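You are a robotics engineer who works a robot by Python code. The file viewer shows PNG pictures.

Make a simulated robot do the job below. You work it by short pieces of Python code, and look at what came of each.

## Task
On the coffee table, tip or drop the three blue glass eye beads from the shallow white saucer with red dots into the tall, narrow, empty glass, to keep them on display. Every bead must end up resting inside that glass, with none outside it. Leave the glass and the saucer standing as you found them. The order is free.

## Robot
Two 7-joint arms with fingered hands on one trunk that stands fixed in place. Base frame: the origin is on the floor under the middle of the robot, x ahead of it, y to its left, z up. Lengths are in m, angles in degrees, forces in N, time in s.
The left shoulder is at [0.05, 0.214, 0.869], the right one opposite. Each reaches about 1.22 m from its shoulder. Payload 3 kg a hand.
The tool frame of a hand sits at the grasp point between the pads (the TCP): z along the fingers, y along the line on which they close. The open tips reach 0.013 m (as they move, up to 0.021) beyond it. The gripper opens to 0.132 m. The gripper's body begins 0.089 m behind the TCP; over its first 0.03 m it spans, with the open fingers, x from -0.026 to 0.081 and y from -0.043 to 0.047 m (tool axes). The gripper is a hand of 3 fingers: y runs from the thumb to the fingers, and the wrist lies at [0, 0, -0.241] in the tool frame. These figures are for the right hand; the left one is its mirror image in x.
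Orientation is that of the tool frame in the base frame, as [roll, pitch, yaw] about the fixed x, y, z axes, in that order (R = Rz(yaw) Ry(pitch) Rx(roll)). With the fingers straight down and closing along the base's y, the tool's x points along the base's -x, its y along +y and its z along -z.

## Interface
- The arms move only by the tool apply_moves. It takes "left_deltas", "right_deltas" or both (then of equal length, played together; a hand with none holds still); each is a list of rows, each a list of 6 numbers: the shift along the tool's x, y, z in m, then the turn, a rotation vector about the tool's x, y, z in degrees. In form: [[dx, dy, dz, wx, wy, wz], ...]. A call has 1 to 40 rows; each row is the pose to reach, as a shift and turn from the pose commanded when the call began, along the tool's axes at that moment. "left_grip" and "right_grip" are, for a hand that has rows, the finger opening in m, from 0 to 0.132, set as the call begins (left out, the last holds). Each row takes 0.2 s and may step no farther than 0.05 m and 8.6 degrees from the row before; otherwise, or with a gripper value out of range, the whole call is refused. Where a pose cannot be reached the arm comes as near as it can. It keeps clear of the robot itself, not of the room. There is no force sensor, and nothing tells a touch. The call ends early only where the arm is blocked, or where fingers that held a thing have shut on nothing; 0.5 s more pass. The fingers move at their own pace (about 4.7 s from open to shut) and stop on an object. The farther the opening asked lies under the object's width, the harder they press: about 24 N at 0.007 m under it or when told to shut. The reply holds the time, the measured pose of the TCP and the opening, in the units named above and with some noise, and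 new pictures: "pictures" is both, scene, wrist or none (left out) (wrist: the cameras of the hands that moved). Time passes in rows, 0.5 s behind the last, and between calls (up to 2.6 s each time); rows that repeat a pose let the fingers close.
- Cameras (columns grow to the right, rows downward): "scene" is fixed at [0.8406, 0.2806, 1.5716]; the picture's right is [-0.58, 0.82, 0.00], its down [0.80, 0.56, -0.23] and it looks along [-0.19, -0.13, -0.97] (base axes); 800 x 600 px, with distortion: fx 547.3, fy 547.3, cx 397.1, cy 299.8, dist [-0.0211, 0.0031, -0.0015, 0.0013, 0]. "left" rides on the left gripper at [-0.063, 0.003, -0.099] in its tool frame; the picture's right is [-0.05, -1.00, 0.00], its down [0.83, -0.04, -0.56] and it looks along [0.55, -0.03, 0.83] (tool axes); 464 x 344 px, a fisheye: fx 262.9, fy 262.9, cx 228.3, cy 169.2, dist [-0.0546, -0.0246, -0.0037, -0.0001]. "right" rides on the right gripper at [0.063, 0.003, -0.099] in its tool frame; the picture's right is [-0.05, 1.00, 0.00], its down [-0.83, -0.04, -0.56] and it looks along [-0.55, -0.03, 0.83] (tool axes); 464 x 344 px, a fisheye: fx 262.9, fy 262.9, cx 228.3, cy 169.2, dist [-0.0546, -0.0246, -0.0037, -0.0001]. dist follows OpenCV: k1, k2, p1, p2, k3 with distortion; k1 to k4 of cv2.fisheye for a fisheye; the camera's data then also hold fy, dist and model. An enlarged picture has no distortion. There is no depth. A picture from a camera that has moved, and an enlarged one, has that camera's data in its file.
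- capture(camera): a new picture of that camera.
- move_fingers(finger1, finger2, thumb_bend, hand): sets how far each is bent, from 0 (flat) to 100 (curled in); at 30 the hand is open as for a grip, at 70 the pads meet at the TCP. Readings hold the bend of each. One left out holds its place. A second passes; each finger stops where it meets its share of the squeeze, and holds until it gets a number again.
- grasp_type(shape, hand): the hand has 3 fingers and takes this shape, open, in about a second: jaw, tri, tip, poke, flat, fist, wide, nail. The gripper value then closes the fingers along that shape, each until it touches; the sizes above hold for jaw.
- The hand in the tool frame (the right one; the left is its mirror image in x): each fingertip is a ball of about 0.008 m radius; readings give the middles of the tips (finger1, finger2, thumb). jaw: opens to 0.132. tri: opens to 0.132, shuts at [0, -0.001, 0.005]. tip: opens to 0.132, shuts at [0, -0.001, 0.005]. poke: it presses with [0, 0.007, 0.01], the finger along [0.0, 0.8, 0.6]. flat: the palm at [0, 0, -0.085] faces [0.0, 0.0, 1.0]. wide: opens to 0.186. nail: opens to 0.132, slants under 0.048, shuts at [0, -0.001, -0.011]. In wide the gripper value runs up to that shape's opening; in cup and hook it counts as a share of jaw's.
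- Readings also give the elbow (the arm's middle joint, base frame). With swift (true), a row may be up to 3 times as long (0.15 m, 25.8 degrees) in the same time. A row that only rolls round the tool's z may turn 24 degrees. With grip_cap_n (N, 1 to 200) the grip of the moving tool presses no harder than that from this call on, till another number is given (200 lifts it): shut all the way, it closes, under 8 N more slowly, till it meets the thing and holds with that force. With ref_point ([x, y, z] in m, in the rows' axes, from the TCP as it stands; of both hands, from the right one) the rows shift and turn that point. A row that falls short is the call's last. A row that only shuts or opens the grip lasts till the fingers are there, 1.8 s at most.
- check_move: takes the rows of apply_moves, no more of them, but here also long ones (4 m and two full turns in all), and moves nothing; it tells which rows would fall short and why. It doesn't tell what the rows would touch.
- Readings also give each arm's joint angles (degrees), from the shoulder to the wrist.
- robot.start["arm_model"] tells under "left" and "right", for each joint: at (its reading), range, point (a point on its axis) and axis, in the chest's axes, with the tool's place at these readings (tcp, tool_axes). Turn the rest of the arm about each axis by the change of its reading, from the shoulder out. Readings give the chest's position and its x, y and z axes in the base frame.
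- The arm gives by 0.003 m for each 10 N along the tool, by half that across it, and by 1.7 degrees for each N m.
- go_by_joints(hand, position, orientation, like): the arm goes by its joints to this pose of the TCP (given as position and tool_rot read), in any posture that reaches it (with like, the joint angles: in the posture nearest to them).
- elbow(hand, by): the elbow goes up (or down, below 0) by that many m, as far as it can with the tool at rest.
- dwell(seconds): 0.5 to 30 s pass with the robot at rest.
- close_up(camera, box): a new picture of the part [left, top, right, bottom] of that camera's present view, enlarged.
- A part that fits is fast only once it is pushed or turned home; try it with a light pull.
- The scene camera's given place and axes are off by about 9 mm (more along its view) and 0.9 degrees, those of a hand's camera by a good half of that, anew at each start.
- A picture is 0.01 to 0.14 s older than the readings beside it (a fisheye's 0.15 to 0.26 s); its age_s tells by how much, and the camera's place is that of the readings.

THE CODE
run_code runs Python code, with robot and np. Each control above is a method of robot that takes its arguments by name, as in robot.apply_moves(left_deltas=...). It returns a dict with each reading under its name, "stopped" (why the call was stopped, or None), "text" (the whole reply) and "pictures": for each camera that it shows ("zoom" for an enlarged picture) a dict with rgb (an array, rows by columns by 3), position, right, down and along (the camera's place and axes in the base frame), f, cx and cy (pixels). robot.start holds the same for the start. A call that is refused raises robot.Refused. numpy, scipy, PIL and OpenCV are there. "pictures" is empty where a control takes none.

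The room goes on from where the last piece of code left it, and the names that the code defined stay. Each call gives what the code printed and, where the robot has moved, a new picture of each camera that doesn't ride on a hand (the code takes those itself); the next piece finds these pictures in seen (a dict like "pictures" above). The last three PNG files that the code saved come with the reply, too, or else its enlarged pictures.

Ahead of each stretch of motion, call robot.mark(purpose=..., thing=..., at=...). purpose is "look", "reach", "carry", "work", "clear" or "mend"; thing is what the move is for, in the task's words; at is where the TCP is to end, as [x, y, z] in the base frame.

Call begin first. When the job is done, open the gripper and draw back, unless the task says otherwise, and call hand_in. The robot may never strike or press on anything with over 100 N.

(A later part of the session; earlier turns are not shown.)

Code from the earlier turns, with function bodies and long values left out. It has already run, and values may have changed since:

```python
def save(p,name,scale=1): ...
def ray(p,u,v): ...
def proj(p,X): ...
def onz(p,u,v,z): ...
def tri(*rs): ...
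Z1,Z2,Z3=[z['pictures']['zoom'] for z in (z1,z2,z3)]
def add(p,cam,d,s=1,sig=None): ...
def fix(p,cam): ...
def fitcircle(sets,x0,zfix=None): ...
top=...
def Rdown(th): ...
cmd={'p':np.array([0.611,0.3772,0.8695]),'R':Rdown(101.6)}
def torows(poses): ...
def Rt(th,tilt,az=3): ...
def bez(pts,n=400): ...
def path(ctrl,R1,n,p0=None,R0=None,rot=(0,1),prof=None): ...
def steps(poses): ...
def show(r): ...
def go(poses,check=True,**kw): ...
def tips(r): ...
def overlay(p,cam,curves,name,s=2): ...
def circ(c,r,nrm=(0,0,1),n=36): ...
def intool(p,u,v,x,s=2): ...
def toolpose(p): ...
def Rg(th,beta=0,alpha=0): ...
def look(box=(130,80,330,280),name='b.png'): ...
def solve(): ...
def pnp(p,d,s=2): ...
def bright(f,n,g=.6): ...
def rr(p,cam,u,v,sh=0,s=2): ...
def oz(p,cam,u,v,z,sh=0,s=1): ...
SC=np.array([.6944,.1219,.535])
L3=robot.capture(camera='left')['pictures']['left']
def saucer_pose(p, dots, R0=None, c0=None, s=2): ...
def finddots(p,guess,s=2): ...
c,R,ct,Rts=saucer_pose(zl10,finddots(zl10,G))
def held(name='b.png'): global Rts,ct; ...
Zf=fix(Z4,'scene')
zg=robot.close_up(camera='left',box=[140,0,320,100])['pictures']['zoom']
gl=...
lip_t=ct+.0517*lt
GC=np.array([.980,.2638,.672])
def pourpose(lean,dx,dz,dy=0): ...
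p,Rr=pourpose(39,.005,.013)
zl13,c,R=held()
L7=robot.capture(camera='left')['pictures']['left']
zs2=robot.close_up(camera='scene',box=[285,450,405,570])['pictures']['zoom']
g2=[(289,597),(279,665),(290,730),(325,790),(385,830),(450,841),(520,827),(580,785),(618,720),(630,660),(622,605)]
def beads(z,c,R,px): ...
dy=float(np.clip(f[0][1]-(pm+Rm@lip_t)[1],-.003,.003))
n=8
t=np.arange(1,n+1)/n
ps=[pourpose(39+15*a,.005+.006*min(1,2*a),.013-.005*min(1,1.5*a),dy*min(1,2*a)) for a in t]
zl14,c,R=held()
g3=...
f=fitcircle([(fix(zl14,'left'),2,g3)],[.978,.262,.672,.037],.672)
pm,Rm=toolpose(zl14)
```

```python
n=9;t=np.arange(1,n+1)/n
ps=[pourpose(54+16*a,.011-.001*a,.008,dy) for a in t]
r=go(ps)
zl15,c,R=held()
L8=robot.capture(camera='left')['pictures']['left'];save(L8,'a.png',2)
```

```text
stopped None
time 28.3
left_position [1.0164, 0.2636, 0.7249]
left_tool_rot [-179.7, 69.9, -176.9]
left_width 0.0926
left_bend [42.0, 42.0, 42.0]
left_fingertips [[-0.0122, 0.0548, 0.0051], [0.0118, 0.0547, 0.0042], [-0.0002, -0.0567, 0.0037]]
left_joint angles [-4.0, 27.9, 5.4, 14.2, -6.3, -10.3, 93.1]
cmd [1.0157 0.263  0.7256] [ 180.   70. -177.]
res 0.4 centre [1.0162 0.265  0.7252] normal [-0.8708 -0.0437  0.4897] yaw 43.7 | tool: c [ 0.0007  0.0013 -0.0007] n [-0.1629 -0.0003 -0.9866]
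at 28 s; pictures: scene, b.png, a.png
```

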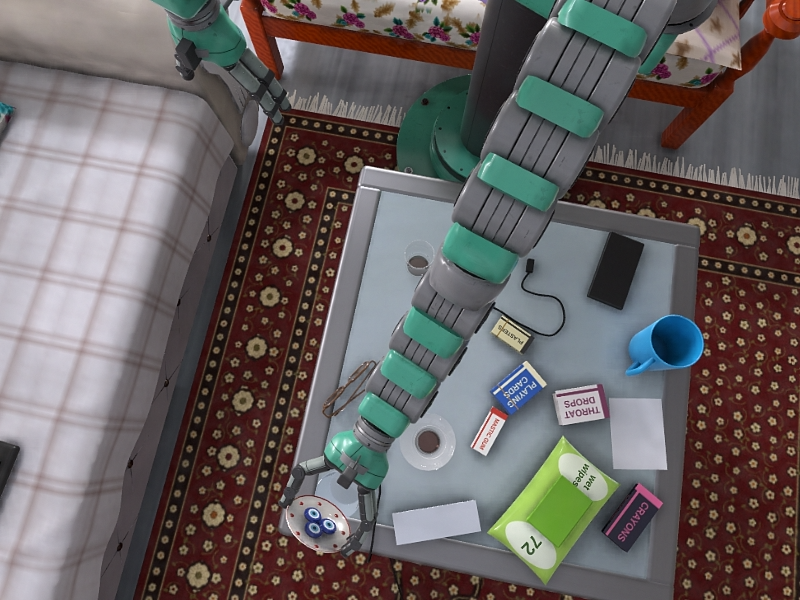

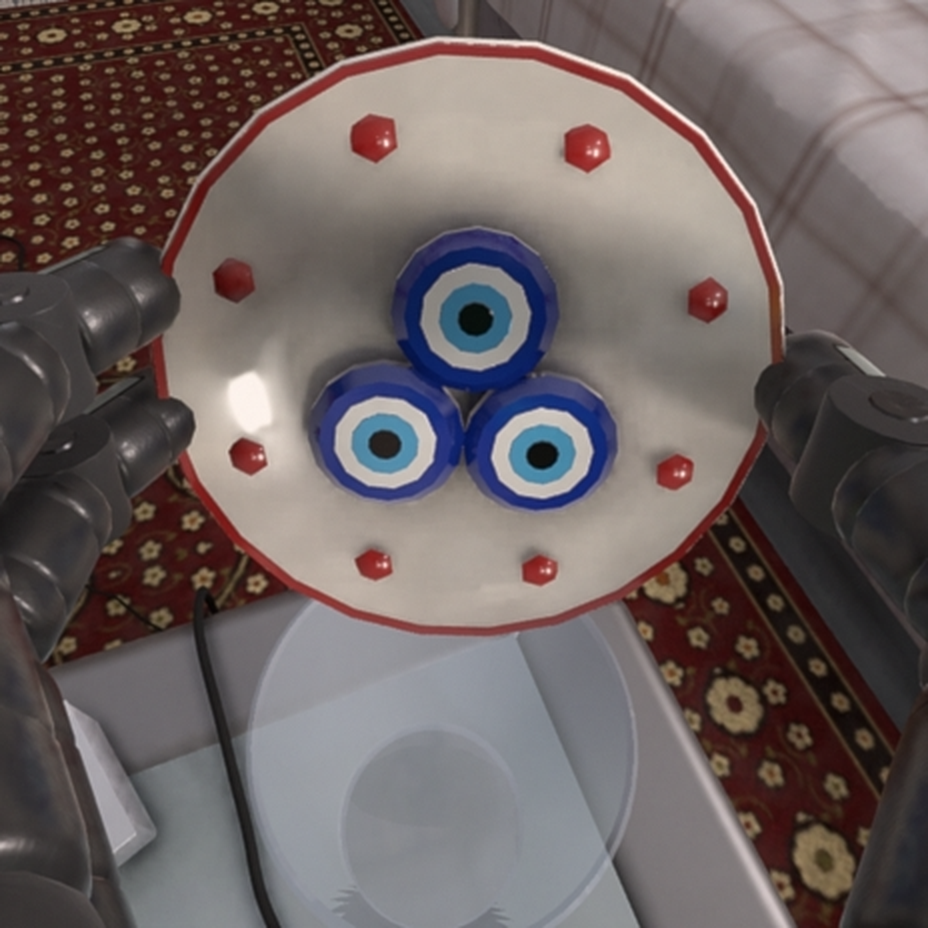

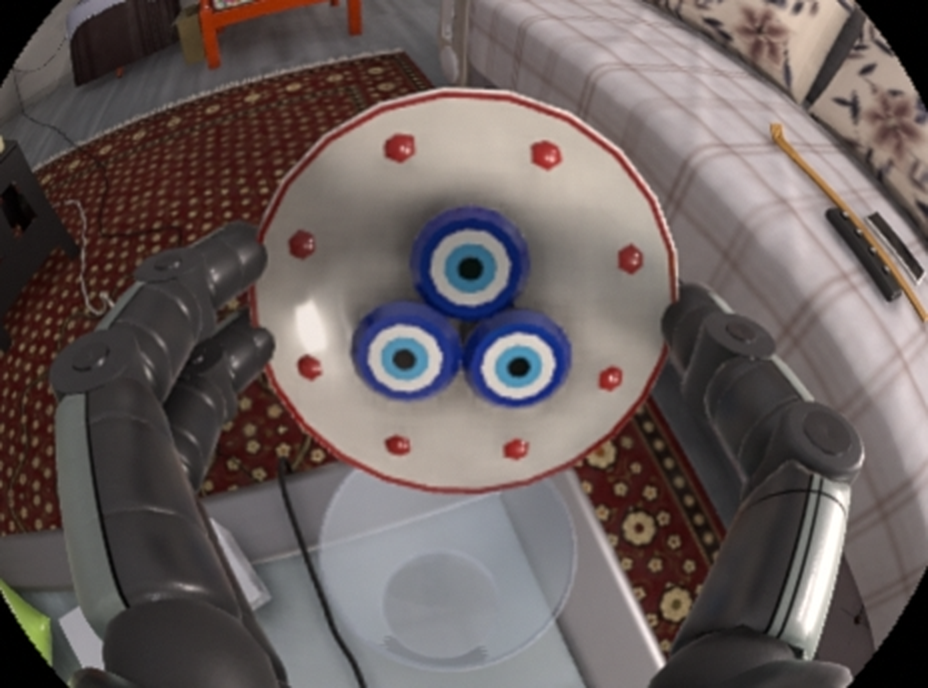

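```python
g4=[(311,600),(268,658),(247,735),(254,815),(290,882),(335,920),(535,920),(590,875),(627,805),(638,735),(624,665),(593,612)]
print(fitcircle([(fix(zl15,'left'),2,g4),(fix(zl14,'left'),2,g3),(fix(zl13,'left'),2,g2),(fix(zg,'left'),2,gl)],[.978,.262,.672,.037]))
f=fitcircle([(fix(zl15,'left'),2,g4)],[.978,.262,.674,.037],.674);print(f)
pm,Rm=toolpose(zl15);print('lip rel',pm+Rm@lip_t-f[0][:3])
print(beads(zl15,c,R,[(476,319),(385,443),(542,454)])-f[0][:3])
print('tea2',oz(Z2,'scene',610,180,.605))
n=9;t=np.arange(1,n+1)/n
ps=[pourpose(70+17*a,.010+.004*a,.008-.002*min(1,2*a),dy) for a in t]
robot.mark(purpose='work',thing='tip the three blue glass eye beads into the tall narrow glass',at=[float(a) for a in ps[-1][0]])
rel=pm+Rm@lip_t-f[0][:3]
if .008<rel[0]<.018 and abs(rel[1])<.003 and rel[2]>.004:
    r=go(ps)
    zl16,c,R=held()
    L9=robot.capture(camera='left')['pictures']['left'];save(L9,'a.png',2)
```

```text
(array([0.9784, 0.2641, 0.6776, 0.0357]), np.float64(0.0015383677928536496))
(array([0.9789, 0.2639, 0.674 , 0.0364]), np.float64(0.0010472000441742665))
lip rel [ 0.0126 -0.0003  0.0059]
[[ 0.0463  0.0007  0.059 ]
 [ 0.0342  0.0146  0.0388]
 [ 0.0352 -0.0131  0.0381]]
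tea2 [0.8273 0.3353 0.605 ]
stopped None
time 30.6
left_position [1.0052, 0.2634, 0.7282]
left_tool_rot [-178.5, 87.0, -175.6]
left_width 0.0927
left_bend [42.0, 42.0, 42.0]
left_fingertips [[-0.0122, 0.0548, 0.0051], [0.0118, 0.0547, 0.0042], [-0.0002, -0.0567, 0.0037]]
left_joint angles [-4.8, 30.1, 5.9, 15.1, -4.7, -19.3, 92.5]
cmd [1.0053 0.2624 0.7291] [ 180.   87. -177.]
res 0.3 centre [1.0056 0.2648 0.7294] normal [-0.9751 -0.0494  0.2161] yaw 65.7 | tool: c [ 0.0006  0.0013 -0.0008] n [-0.1645  0.0008 -0.9864]
at 31 s; pictures: scene, b.png, a.png
```

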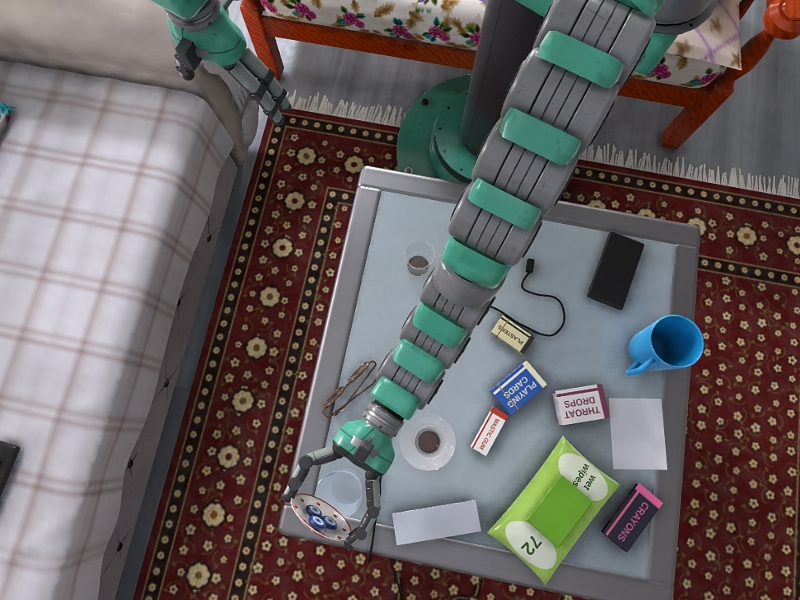

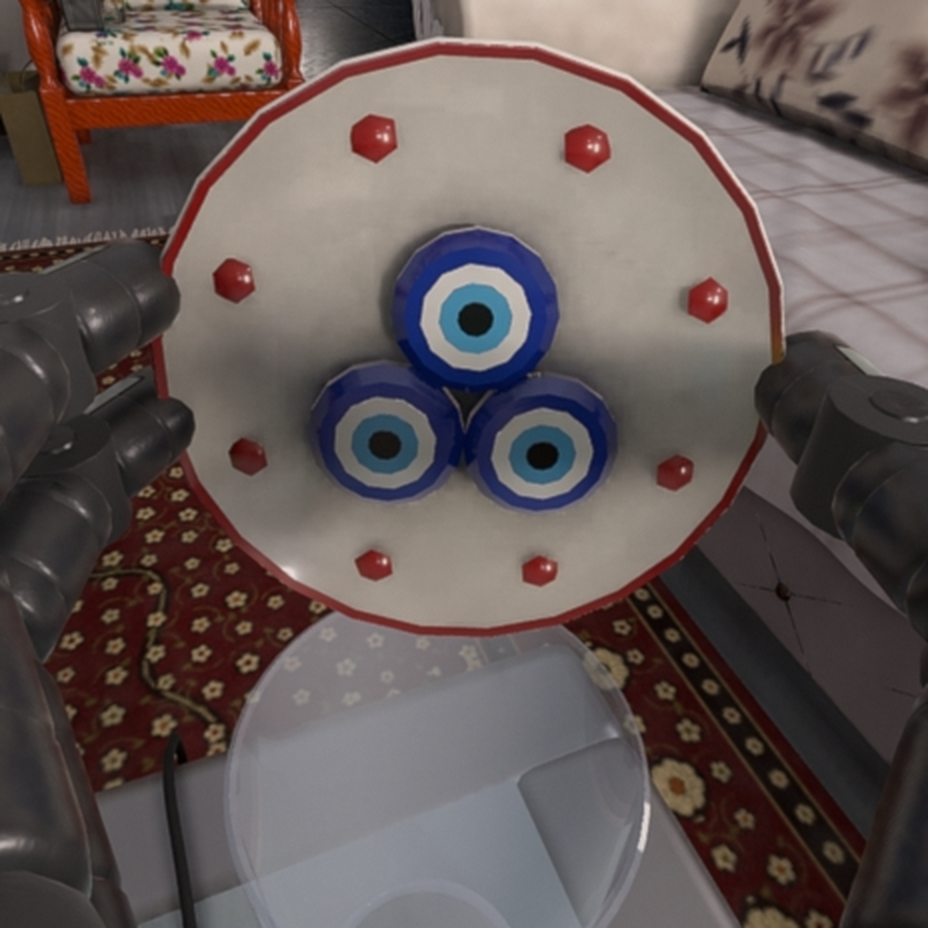

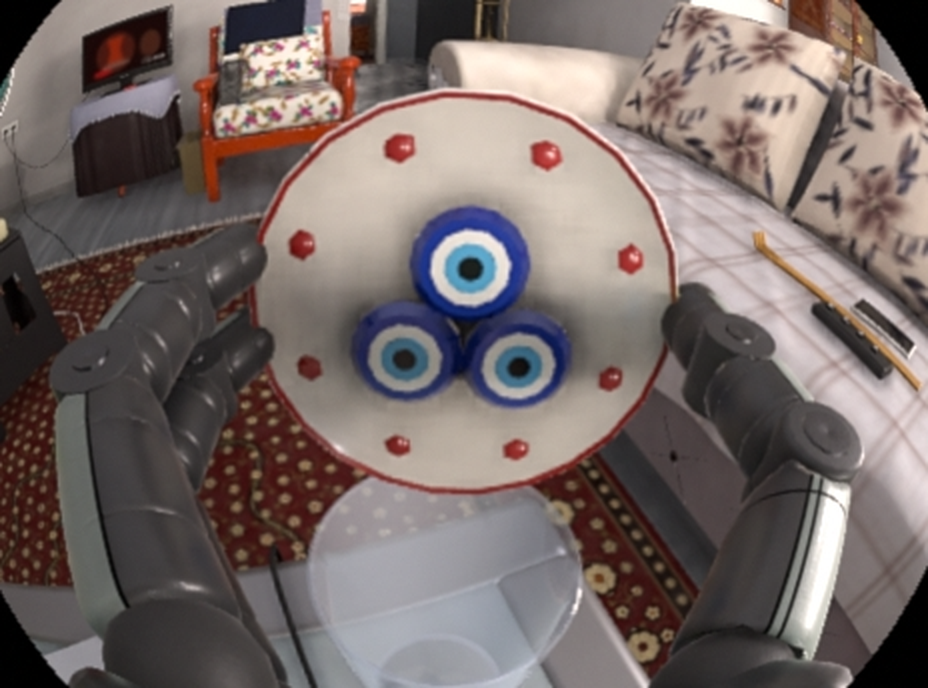

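```python
print(r['left_elbow'])
g5=[(330,612),(275,660),(238,725),(222,805),(232,875),(255,922),(615,905),(645,850),(652,790),(638,720),(605,660),(568,627)]
print(fitcircle([(fix(zl16,'left'),2,g5),(fix(zl15,'left'),2,g4),(fix(zl14,'left'),2,g3),(fix(zl13,'left'),2,g2),(fix(zg,'left'),2,gl)],[.978,.262,.672,.037]))
f=fitcircle([(fix(zl16,'left'),2,g5)],[.978,.262,.674,.037],.675);print(f)
pm,Rm=toolpose(zl16);rel=pm+Rm@lip_t-f[0][:3];print('lip rel',rel)
dx1=.014+float(np.clip(.0225-rel[0],0,.009));print(dx1)
n=9;t=np.arange(1,n+1)/n
ps=[pourpose(87+14*a**1.4,.014+(dx1-.014)*min(1,3.5*a),.006,dy) for a in t]
robot.mark(purpose='work',thing='tip the three blue glass eye beads into the tall narrow glass',at=[float(a) for a in ps[-1][0]])
if .011<rel[0]<.022 and abs(rel[1])<.003 and rel[2]>-.001:
    r=go(ps);print(r['left_elbow'])
    zl17,c,R=held()
    L10=robot.capture(camera='left')['pictures']['left'];save(L10,'a.png',2)
    save(robot.close_up(camera='scene',box=[280,440,400,560])['pictures']['zoom'],'c.png')
```

```text
[0.5698, 0.2315, 0.9419]
(array([0.9783, 0.2642, 0.6726, 0.037 ]), np.float64(0.002896429889377064))
(array([0.975 , 0.2649, 0.674 , 0.0365]), np.float64(0.0010297486629881059))
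lip rel [ 0.0202 -0.0007  0.0049]
0.016344570189068673
stopped None
time 32.9
left_position [0.9963, 0.2607, 0.7301]
left_tool_rot [-0.3, 78.9, 2.5]
left_width 0.0926
left_bend [42.0, 42.0, 42.0]
left_fingertips [[-0.0122, 0.0548, 0.0051], [0.0118, 0.0547, 0.0042], [-0.0002, -0.0567, 0.0037]]
left_joint angles [-8.9, 33.7, 7.9, 12.8, -3.2, -24.4, 94.7]
cmd [0.995  0.2619 0.7303] [-0. 79.  3.]
[0.5612, 0.2245, 0.8716]
res 0.3 centre [0.9966 0.2622 0.7305] normal [-0.9984 -0.0502 -0.0274] yaw 96.6 | tool: c [ 0.0007  0.0013 -0.0009] n [-0.1662  0.0006 -0.9861]
at 33 s; pictures: scene, b.png, a.png, c.png
```

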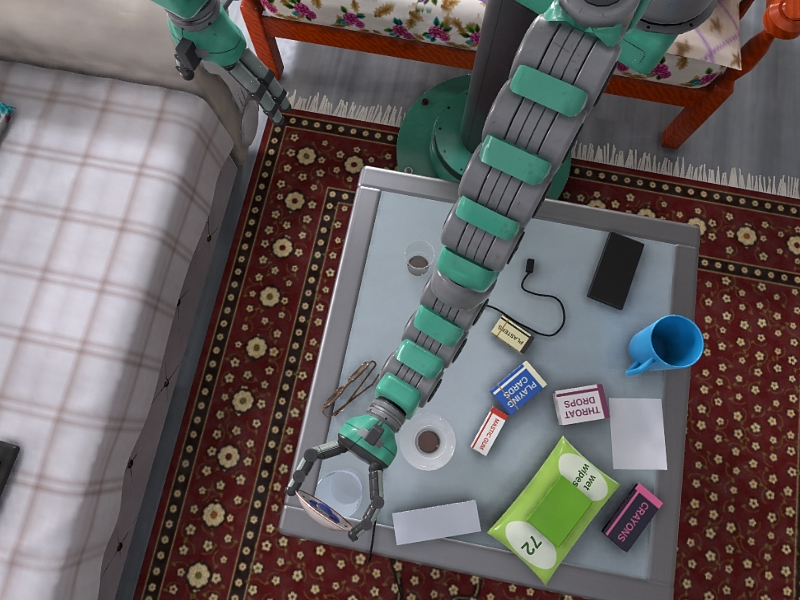

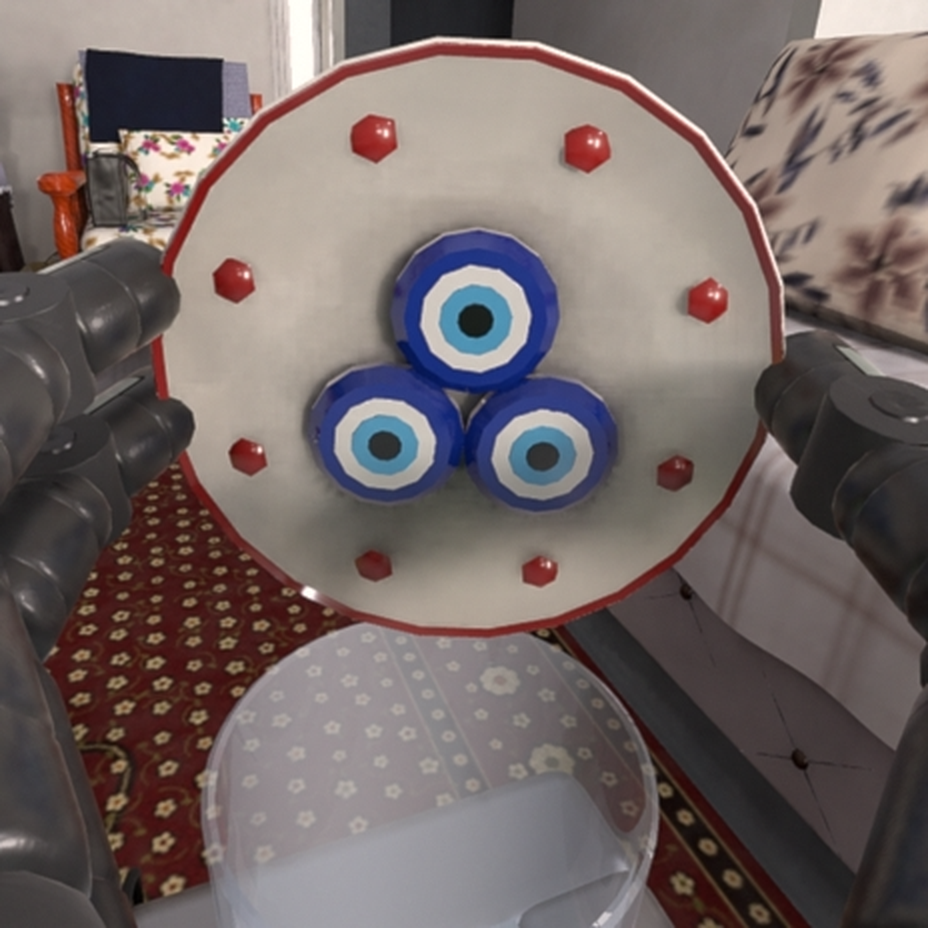

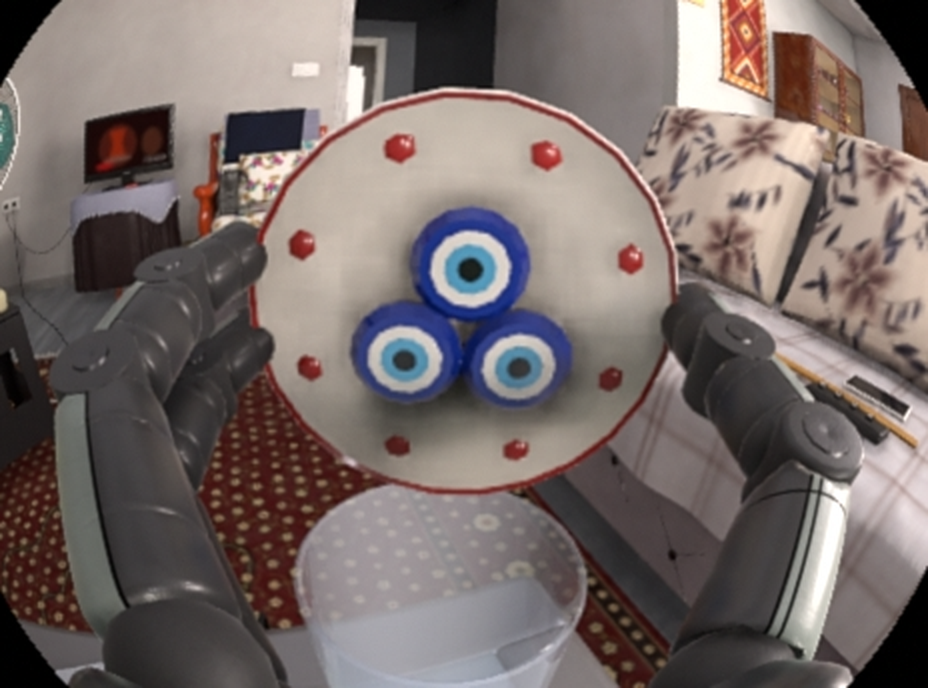

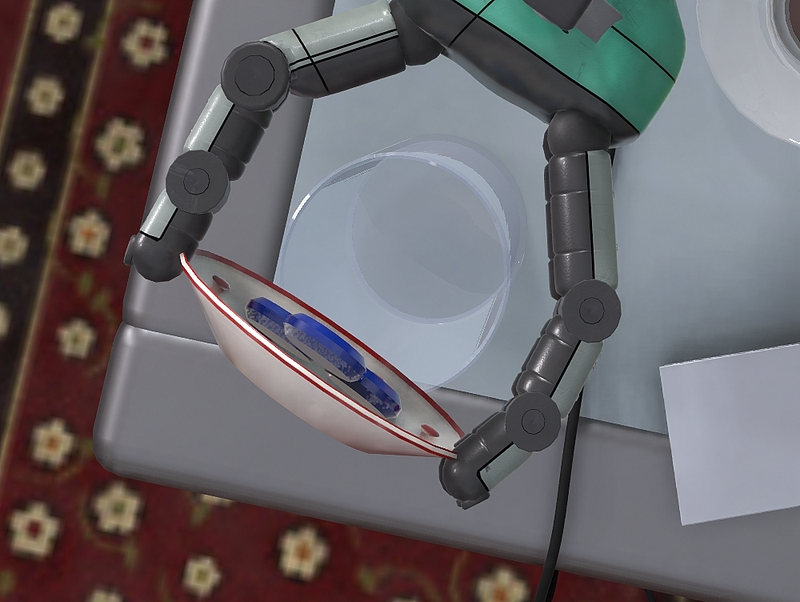

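```python
zs3=robot.close_up(camera='scene',box=[290,465,370,545])['pictures']['zoom']
ft=fitcircle([(Zf,1,top)],[1,.24,.674,.03],.674)[0];print('scene rim',ft)
overlay(zs3,'scene',[circ(ft[:3],ft[3]),circ(c,.0517,R[:,2])],'a.png',1)
g6=[(350,627),(280,660),(225,715),(200,800),(210,870),(245,925),(600,927),(645,870),(661,800),(643,730),(600,675),(545,640)]
for z in (.672,.674,.676):
    f=fitcircle([(fix(zl17,'left'),2,g6)],[.978,.262,z,.037],z);print(f)
    pm,Rm=toolpose(zl17);print('lip rel',pm+Rm@lip_t-f[0][:3])
print(beads(zl17,c,R,[(475,321),(385,445),(542,456)])-f[0][:3])
save(zs3,'b.png')
for lean in (106,110,114,118,122):
    print(lean,robot.check_move(left_deltas=torows([pourpose(lean,.018,.006,dy)]))['text'])
```

```text
scene rim [0.9766 0.2627 0.674  0.0368]
(array([0.9777, 0.2641, 0.672 , 0.0374]), np.float64(0.0011292047596565338))
lip rel [ 0.0212 -0.0018  0.007 ]
(array([0.9758, 0.264 , 0.674 , 0.0367]), np.float64(0.0011065494926849606))
lip rel [ 0.023  -0.0018  0.005 ]
(array([0.974 , 0.264 , 0.676 , 0.0359]), np.float64(0.0010838947309002728))
lip rel [ 0.0249 -0.0017  0.003 ]
[[ 0.0263 -0.0023  0.0656]
 [ 0.0262  0.0121  0.0424]
 [ 0.0276 -0.0155  0.0416]]
106 every row is in reach
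left fingertips at the last pose, as now bent (base frame): [[0.991, 0.317, 0.742], [0.998, 0.316, 0.719], [1.0, 0.206, 0.73]]
110 every row is in reach
left fingertips at the last pose, as now bent (base frame): [[0.987, 0.317, 0.742], [0.995, 0.316, 0.719], [0.996, 0.206, 0.73]]
114 every row is in reach
left fingertips at the last pose, as now bent (base frame): [[0.982, 0.316, 0.741], [0.992, 0.316, 0.719], [0.992, 0.206, 0.73]]
118 left hand would fall short: row 1 (row 1: joint 2 at its end (1 is at the shoulder); short by 0.004 m and 5.0 degrees; no clear posture reaches the last pose from here; it does with the tool turned by [4.0, 11.0, -9.0] degrees about the base axes)
left fingertips at the last pose, as now bent (base frame): [[0.978, 0.316, 0.74], [0.989, 0.316, 0.719], [0.989, 0.206, 0.729]]
122 left hand would fall short: row 1 (row 1: joint 2 at its end (1 is at the shoulder); short by 0.007 m and 9.0 degrees; no clear posture reaches the last pose from here; it does with the tool turned by [5.0, 11.0, -9.0] degrees about the base axes)
left fingertips at the last pose, as now bent (base frame): [[0.974, 0.316, 0.739], [0.987, 0.316, 0.718], [0.985, 0.205, 0.728]]
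at 33 s; pictures: scene, a.png, b.png
```

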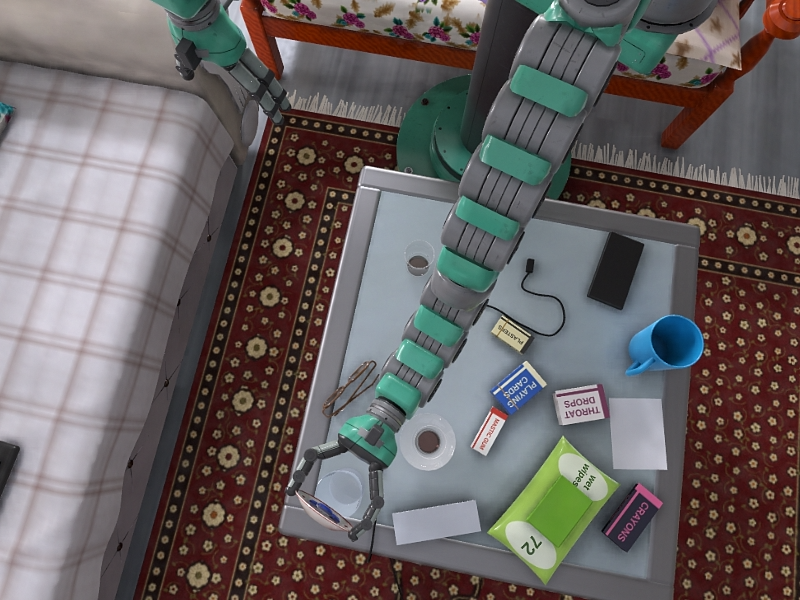

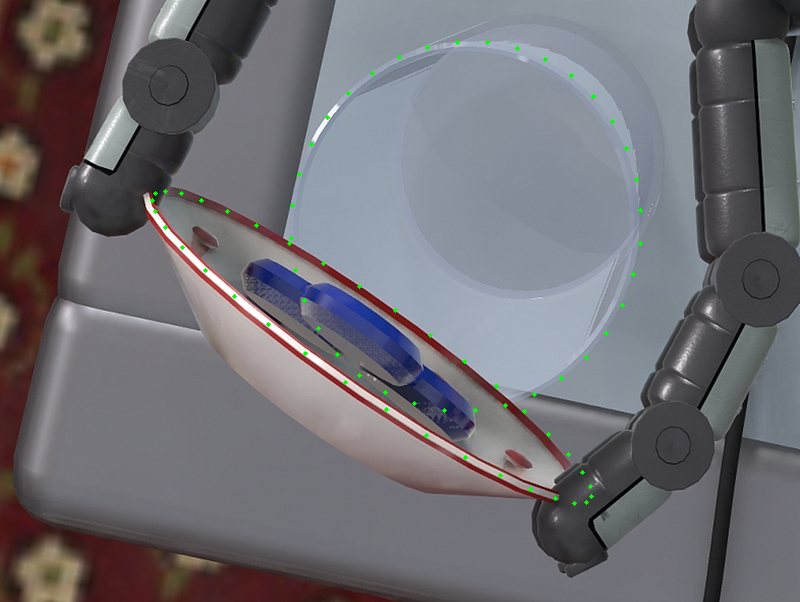

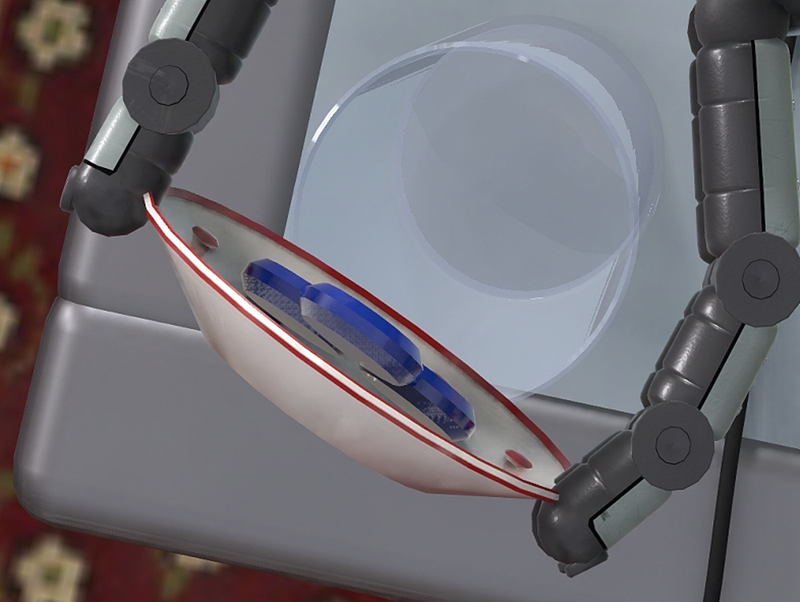

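```python
n=8;t=np.arange(1,n+1)/n
dy2=dy+.003;dx2=dx1+.0015
ps=[pourpose(101+11*a**1.3,dx1+.0015*a,.006,dy+.003*min(1,3*a)) for a in t]
robot.mark(purpose='work',thing='tip the three blue glass eye beads into the tall narrow glass',at=[float(a) for a in ps[-1][0]])
r=go(ps);print(r['left_elbow'])
L11=robot.capture(camera='left')['pictures']['left'];save(L11,'a.png',2)
save(robot.close_up(camera='scene',box=[280,440,400,560])['pictures']['zoom'],'c.png')
zl18,c,R=held()
```

```text
stopped None
time 35.0
left_position [0.9862, 0.2647, 0.729]
left_tool_rot [-0.1, 67.8, 2.9]
left_width 0.0927
left_bend [42.0, 42.0, 42.0]
left_fingertips [[-0.0122, 0.0548, 0.0051], [0.0118, 0.0547, 0.0042], [-0.0002, -0.0567, 0.0037]]
left_joint angles [-4.0, 37.3, 4.3, 9.2, 0.3, -26.9, 93.3]
cmd [0.9865 0.2645 0.7291] [ 0. 68.  3.]
[0.5505, 0.2268, 0.8049]
res 0.5 centre [0.9881 0.2658 0.7292] normal [-0.9745 -0.05   -0.219 ] yaw 120.3 | tool: c [ 0.0006  0.0013 -0.0009] n [-0.1639  0.0015 -0.9865]
at 35 s; pictures: scene, a.png, c.png, b.png
```

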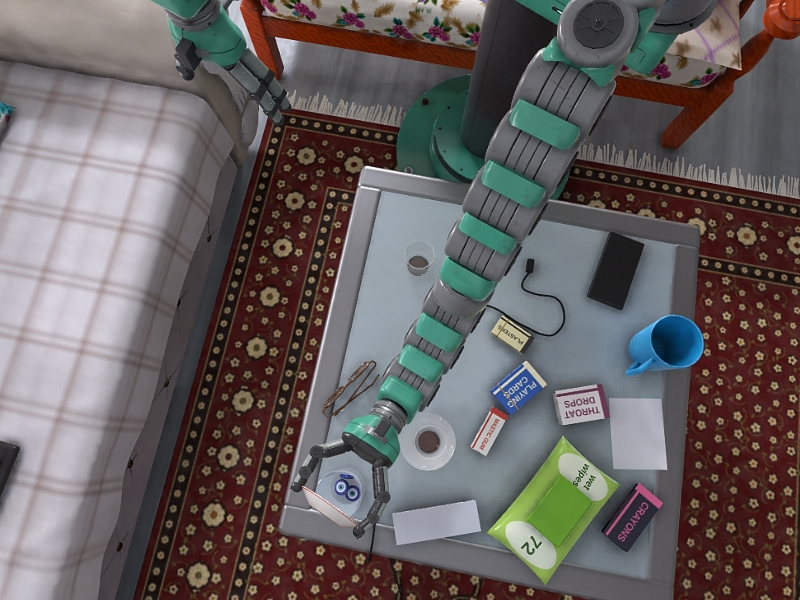

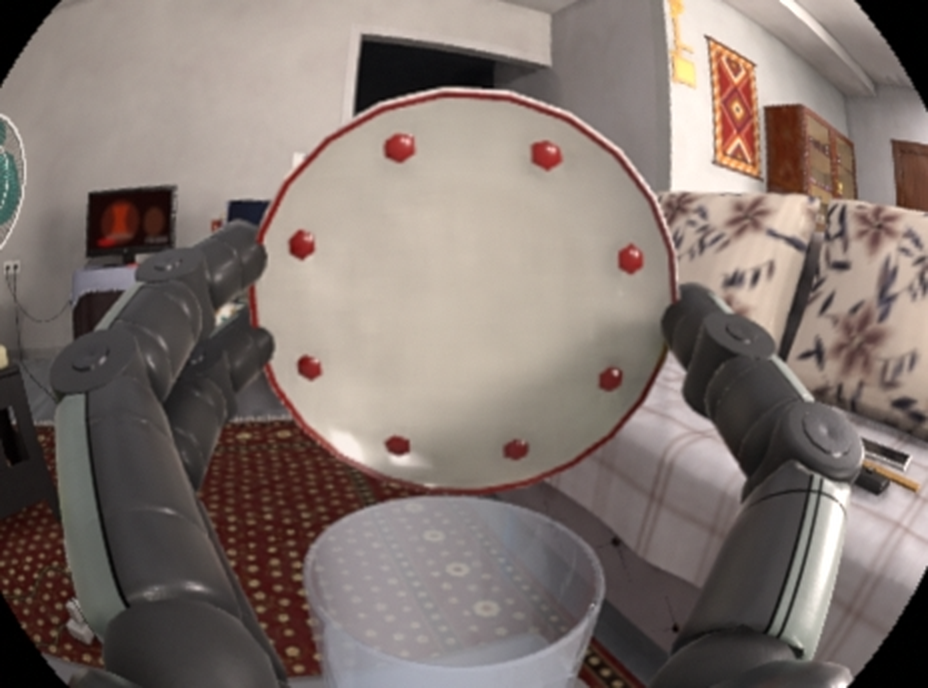

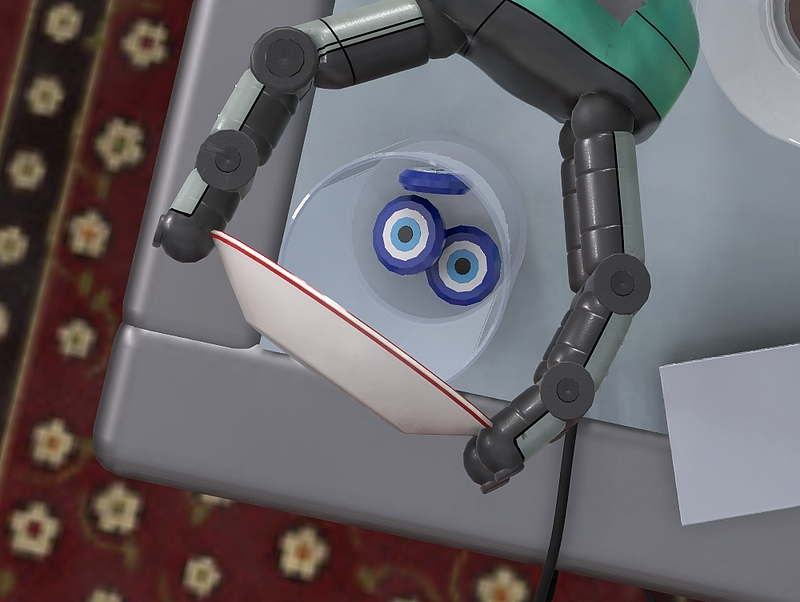

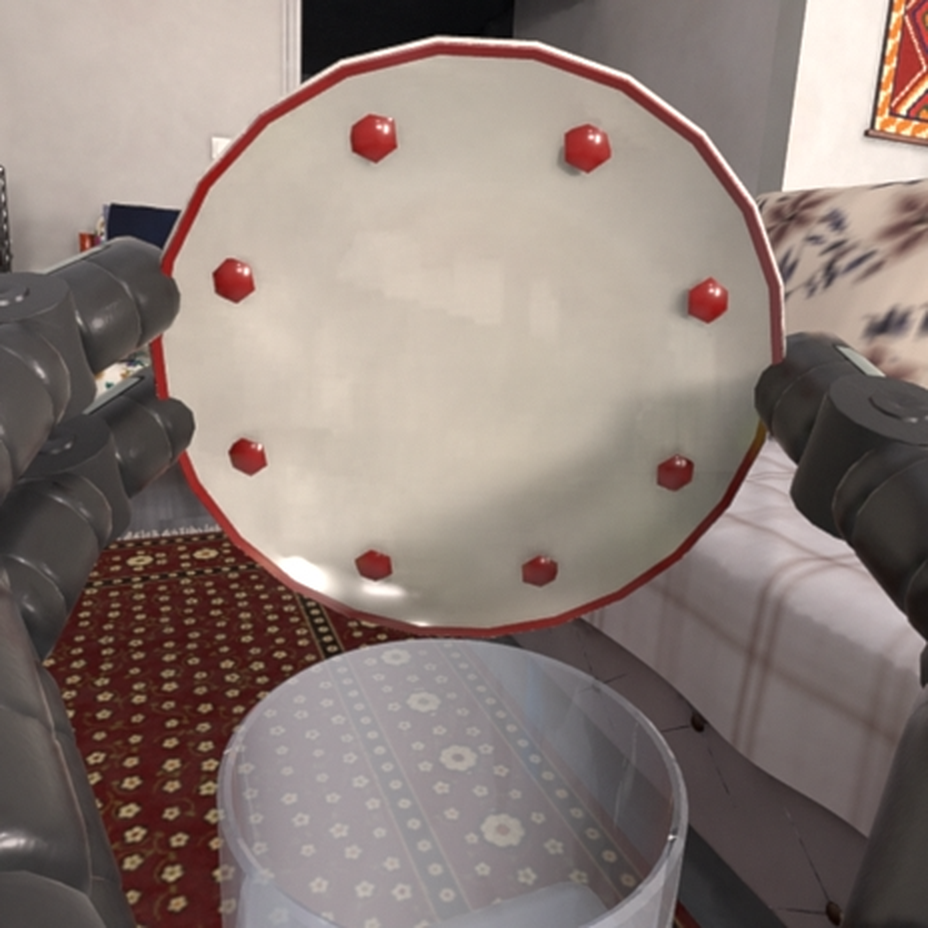

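```python
for u,v in ((185,182),(205,160),(230,138),(251,110)):
    for z in (.522,.545):
        X=oz(L3,'left',u,v,z,0,2)-SC;print((u,v),z,np.hypot(*X[:2]).round(4),np.degrees(np.arctan2(X[1],X[0])).round(1))
RP=Rg(48,-10)
gP=np.array([SC[0],SC[1],0])-RP@ct;gP[2]=.5353;print(gP)
ps=path([[.975,.262,.81],[gP[0],gP[1],.80],gP+[0,0,.015]],RP,26,rot=(0,.85));print(steps(ps))
loc=np.vstack([circ(ct,.052,Rts[:,2]),circ(ct-.015*Rts[:,2],.033,Rts[:,2])])
for p,Rr in ps:
    W=p+loc@Rr.T;near=np.linalg.norm(W[:,:2]-GC[:2],axis=1)<.045
    print(p,'wrist',p+Rr@[0,0,-.241],'over glass',(W[near,2].min()-.674).round(3) if near.any() else None)
print(robot.check_move(left_deltas=torows(ps))['text'])
```

```text
(185, 182) 0.522 0.1038 40.7
(185, 182) 0.545 0.092 37.6
(205, 160) 0.522 0.0982 35.2
(205, 160) 0.545 0.0875 32.1
(230, 138) 0.522 0.0922 29.0
(230, 138) 0.545 0.0829 25.9
(251, 110) 0.522 0.0905 21.6
(251, 110) 0.545 0.082 18.8
[0.6941 0.1204 0.5353]
(np.float64(0.02725945035686022), np.float64(7.376794966060015))
[0.9862 0.2644 0.7311] wrist [0.7622 0.2536 0.6427] over glass 0.005
[0.9845 0.2638 0.7368] wrist [0.7583 0.2556 0.654 ] over glass 0.011
[0.9802 0.2619 0.7449] wrist [0.7507 0.2579 0.6713] over glass 0.019
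[0.9719 0.2582 0.7538] wrist [0.7388 0.2596 0.6926] over glass 0.027
[0.9598 0.2524 0.7618] wrist [0.7233 0.2602 0.7163] over glass 0.035
[0.9444 0.245  0.7681] wrist [0.7054 0.2599 0.7414] over glass 0.042
[0.9264 0.2363 0.7723] wrist [0.6865 0.2584 0.767 ] over glass 0.067
[0.9064 0.2264 0.7742] wrist [0.6679 0.2559 0.7925] over glass None
[0.8848 0.2158 0.7736] wrist [0.6506 0.2521 0.8174] over glass None
[0.8623 0.2046 0.7705] wrist [0.6356 0.2469 0.8406] over glass None
[0.8393 0.1932 0.7647] wrist [0.6236 0.2403 0.8614] over glass None
[0.8165 0.1818 0.7562] wrist [0.6152 0.2323 0.8787] over glass None
[0.7943 0.1707 0.7448] wrist [0.6107 0.2231 0.8918] over glass None
[0.7735 0.1603 0.7306] wrist [0.6102 0.2128 0.8999] over glass None
[0.7546 0.1508 0.7139] wrist [0.6138 0.2018 0.9027] over glass None
[0.7382 0.1426 0.6951] wrist [0.6213 0.1905 0.9003] over glass None
[0.7247 0.1358 0.6748] wrist [0.6322 0.1793 0.893 ] over glass None
[0.7141 0.1305 0.6539] wrist [0.6457 0.1686 0.8819] over glass None
[0.7063 0.1266 0.6333] wrist [0.6611 0.1586 0.8678] over glass None
[0.7009 0.1238 0.6137] wrist [0.6698 0.1518 0.851 ] over glass None
[0.6975 0.1221 0.5959] wrist [0.6664 0.1501 0.8332] over glass None
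[0.6955 0.1211 0.5804] wrist [0.6644 0.1491 0.8178] over glass None
[0.6946 0.1207 0.5678] wrist [0.6635 0.1487 0.8051] over glass None
[0.6942 0.1205 0.5583] wrist [0.6631 0.1485 0.7956] over glass None
[0.6941 0.1204 0.5523] wrist [0.663  0.1484 0.7897] over glass None
[0.6941 0.1204 0.5503] wrist [0.663  0.1484 0.7876] over glass None
every row is in reach
left fingertips at the last pose, as now bent (base frame): [[0.741, 0.153, 0.547], [0.723, 0.168, 0.543], [0.658, 0.078, 0.546]]
at 35 s; pictures: scene
```

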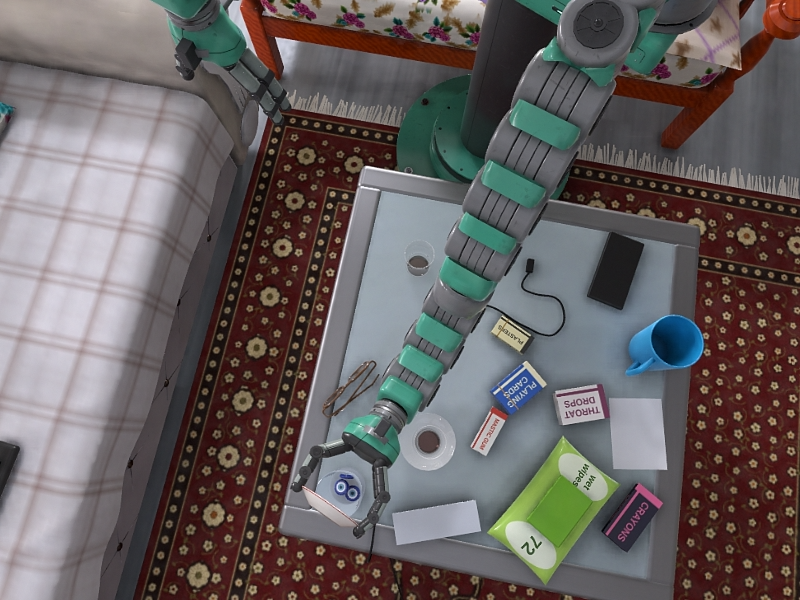

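```python
robot.mark(purpose='carry',thing='empty white saucer with red dots, back to its place',at=[float(a) for a in gP])
r=go(ps);print(tips(r))
L12=robot.capture(camera='left')['pictures']['left'];save(L12,'a.png',2)
zl19,c,R=held()
```

```text
stopped None
time 40.6
left_position [0.6954, 0.1196, 0.5495]
left_tool_rot [-179.8, 10.0, 138.0]
left_width 0.0927
left_bend [42.0, 42.0, 42.0]
left_fingertips [[-0.0122, 0.0548, 0.0051], [0.0118, 0.0547, 0.0042], [-0.0002, -0.0567, 0.0037]]
left_joint angles [-35.9, 24.6, 26.0, 16.6, -8.9, 9.6, 40.2]
cmd [0.6941 0.1204 0.5503] [-180.   10.  138.]
[[0.7417 0.1517 0.5464]
 [0.7239 0.1675 0.5431]
 [0.6581 0.0769 0.5461]]
res 0.4 centre [0.6973 0.1228 0.5495] normal [-0.0103  0.0134  0.9999] yaw -19.0 | tool: c [ 0.0007  0.0014 -0.0006] n [-0.1581  0.0019 -0.9874]
at 41 s; pictures: scene, a.png, b.png
```

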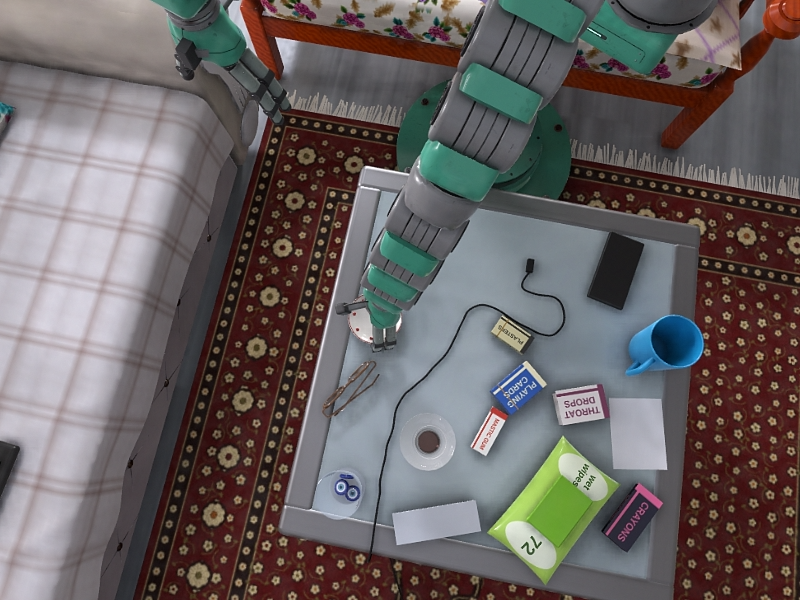

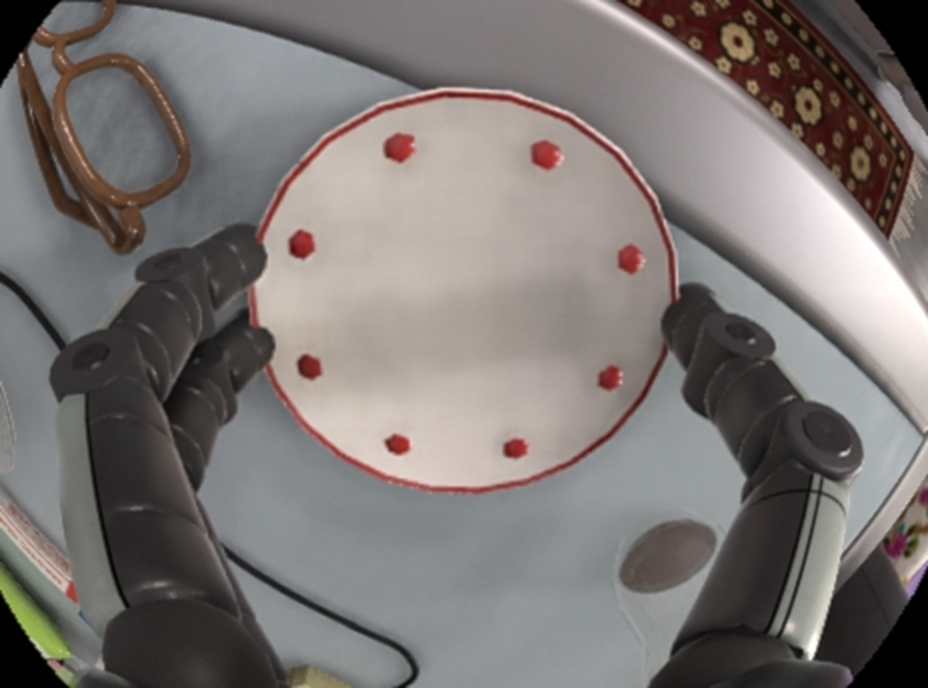

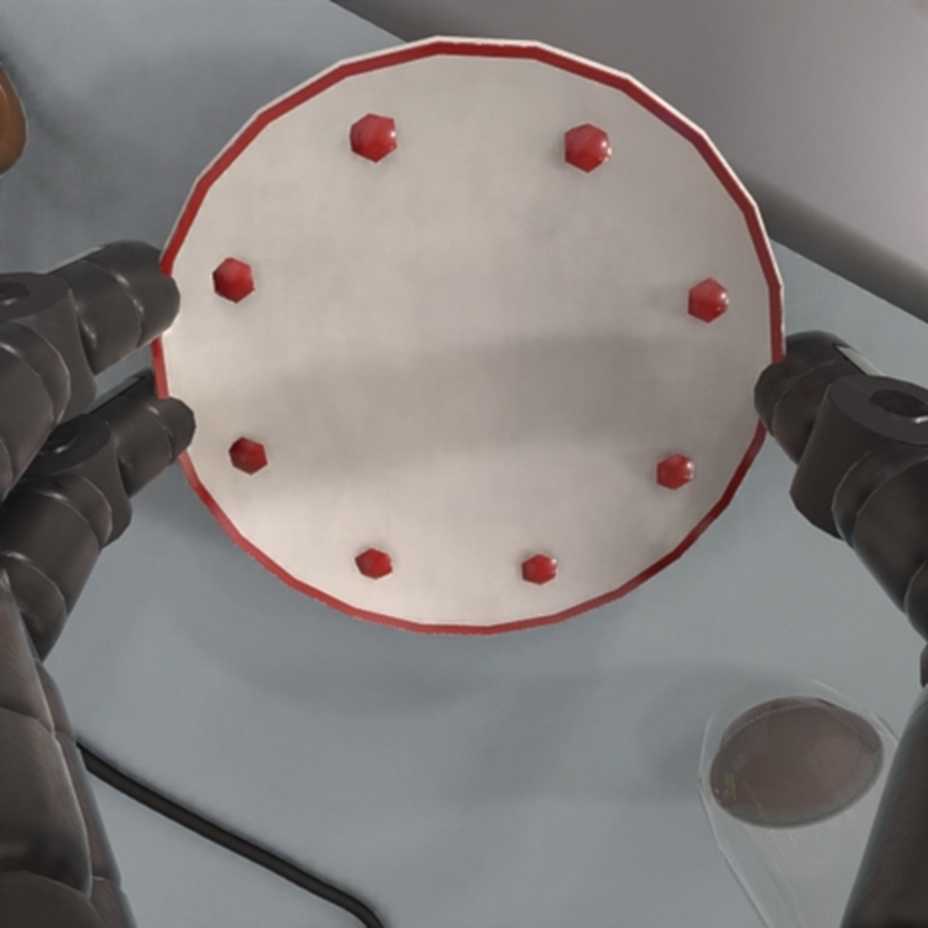

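```python
gP2=cmd['p']+[-.001,0,-.0142]
r=go(path([gP2],RP,4))
robot.mark(purpose='clear',thing='white saucer with red dots',at=[float(gP2[0]),float(gP2[1]),0.70])
r=go([(gP2,RP)],left_grip=0.113);print(tips(r))
L13=robot.capture(camera='left')['pictures']['left'];save(L13,'a.png',2)
zl20,c,R=held()
```

```text
stopped None
time 41.6
left_position [0.6938, 0.1203, 0.5372]
left_tool_rot [179.8, 9.9, 138.2]
left_width 0.0928
left_bend [42.0, 42.0, 42.0]
left_fingertips [[-0.0122, 0.0548, 0.0051], [0.0118, 0.0547, 0.0042], [-0.0002, -0.0567, 0.0037]]
left_joint angles [-35.6, 25.2, 25.5, 16.5, -6.2, 9.2, 38.5]
cmd [0.6931 0.1204 0.5361] [-180.   10.  138.]
stopped None
time 43.2
left_position [0.694, 0.1207, 0.5347]
left_tool_rot [-180.0, 10.0, 138.1]
left_width 0.1146
left_bend [36.0, 35.0, 35.0]
left_fingertips [[-0.0113, 0.0647, 0.0062], [0.0123, 0.0656, 0.0056], [0.0002, -0.0659, 0.004]]
left_joint angles [-35.5, 25.2, 25.5, 16.5, -5.9, 9.2, 38.1]
cmd [0.6931 0.1204 0.5361] [180.  10. 138.]
[[0.7463 0.1607 0.5306]
 [0.7295 0.177  0.527 ]
 [0.6504 0.0713 0.5307]]
res 0.7 centre [0.6947 0.1227 0.5371] normal [ 0.0045 -0.0018  1.    ] yaw -19.2 | tool: c [-0.0001  0.0015 -0.001 ] n [-0.1775  0.0019 -0.9841]
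at 43 s; pictures: scene, a.png, b.png
```

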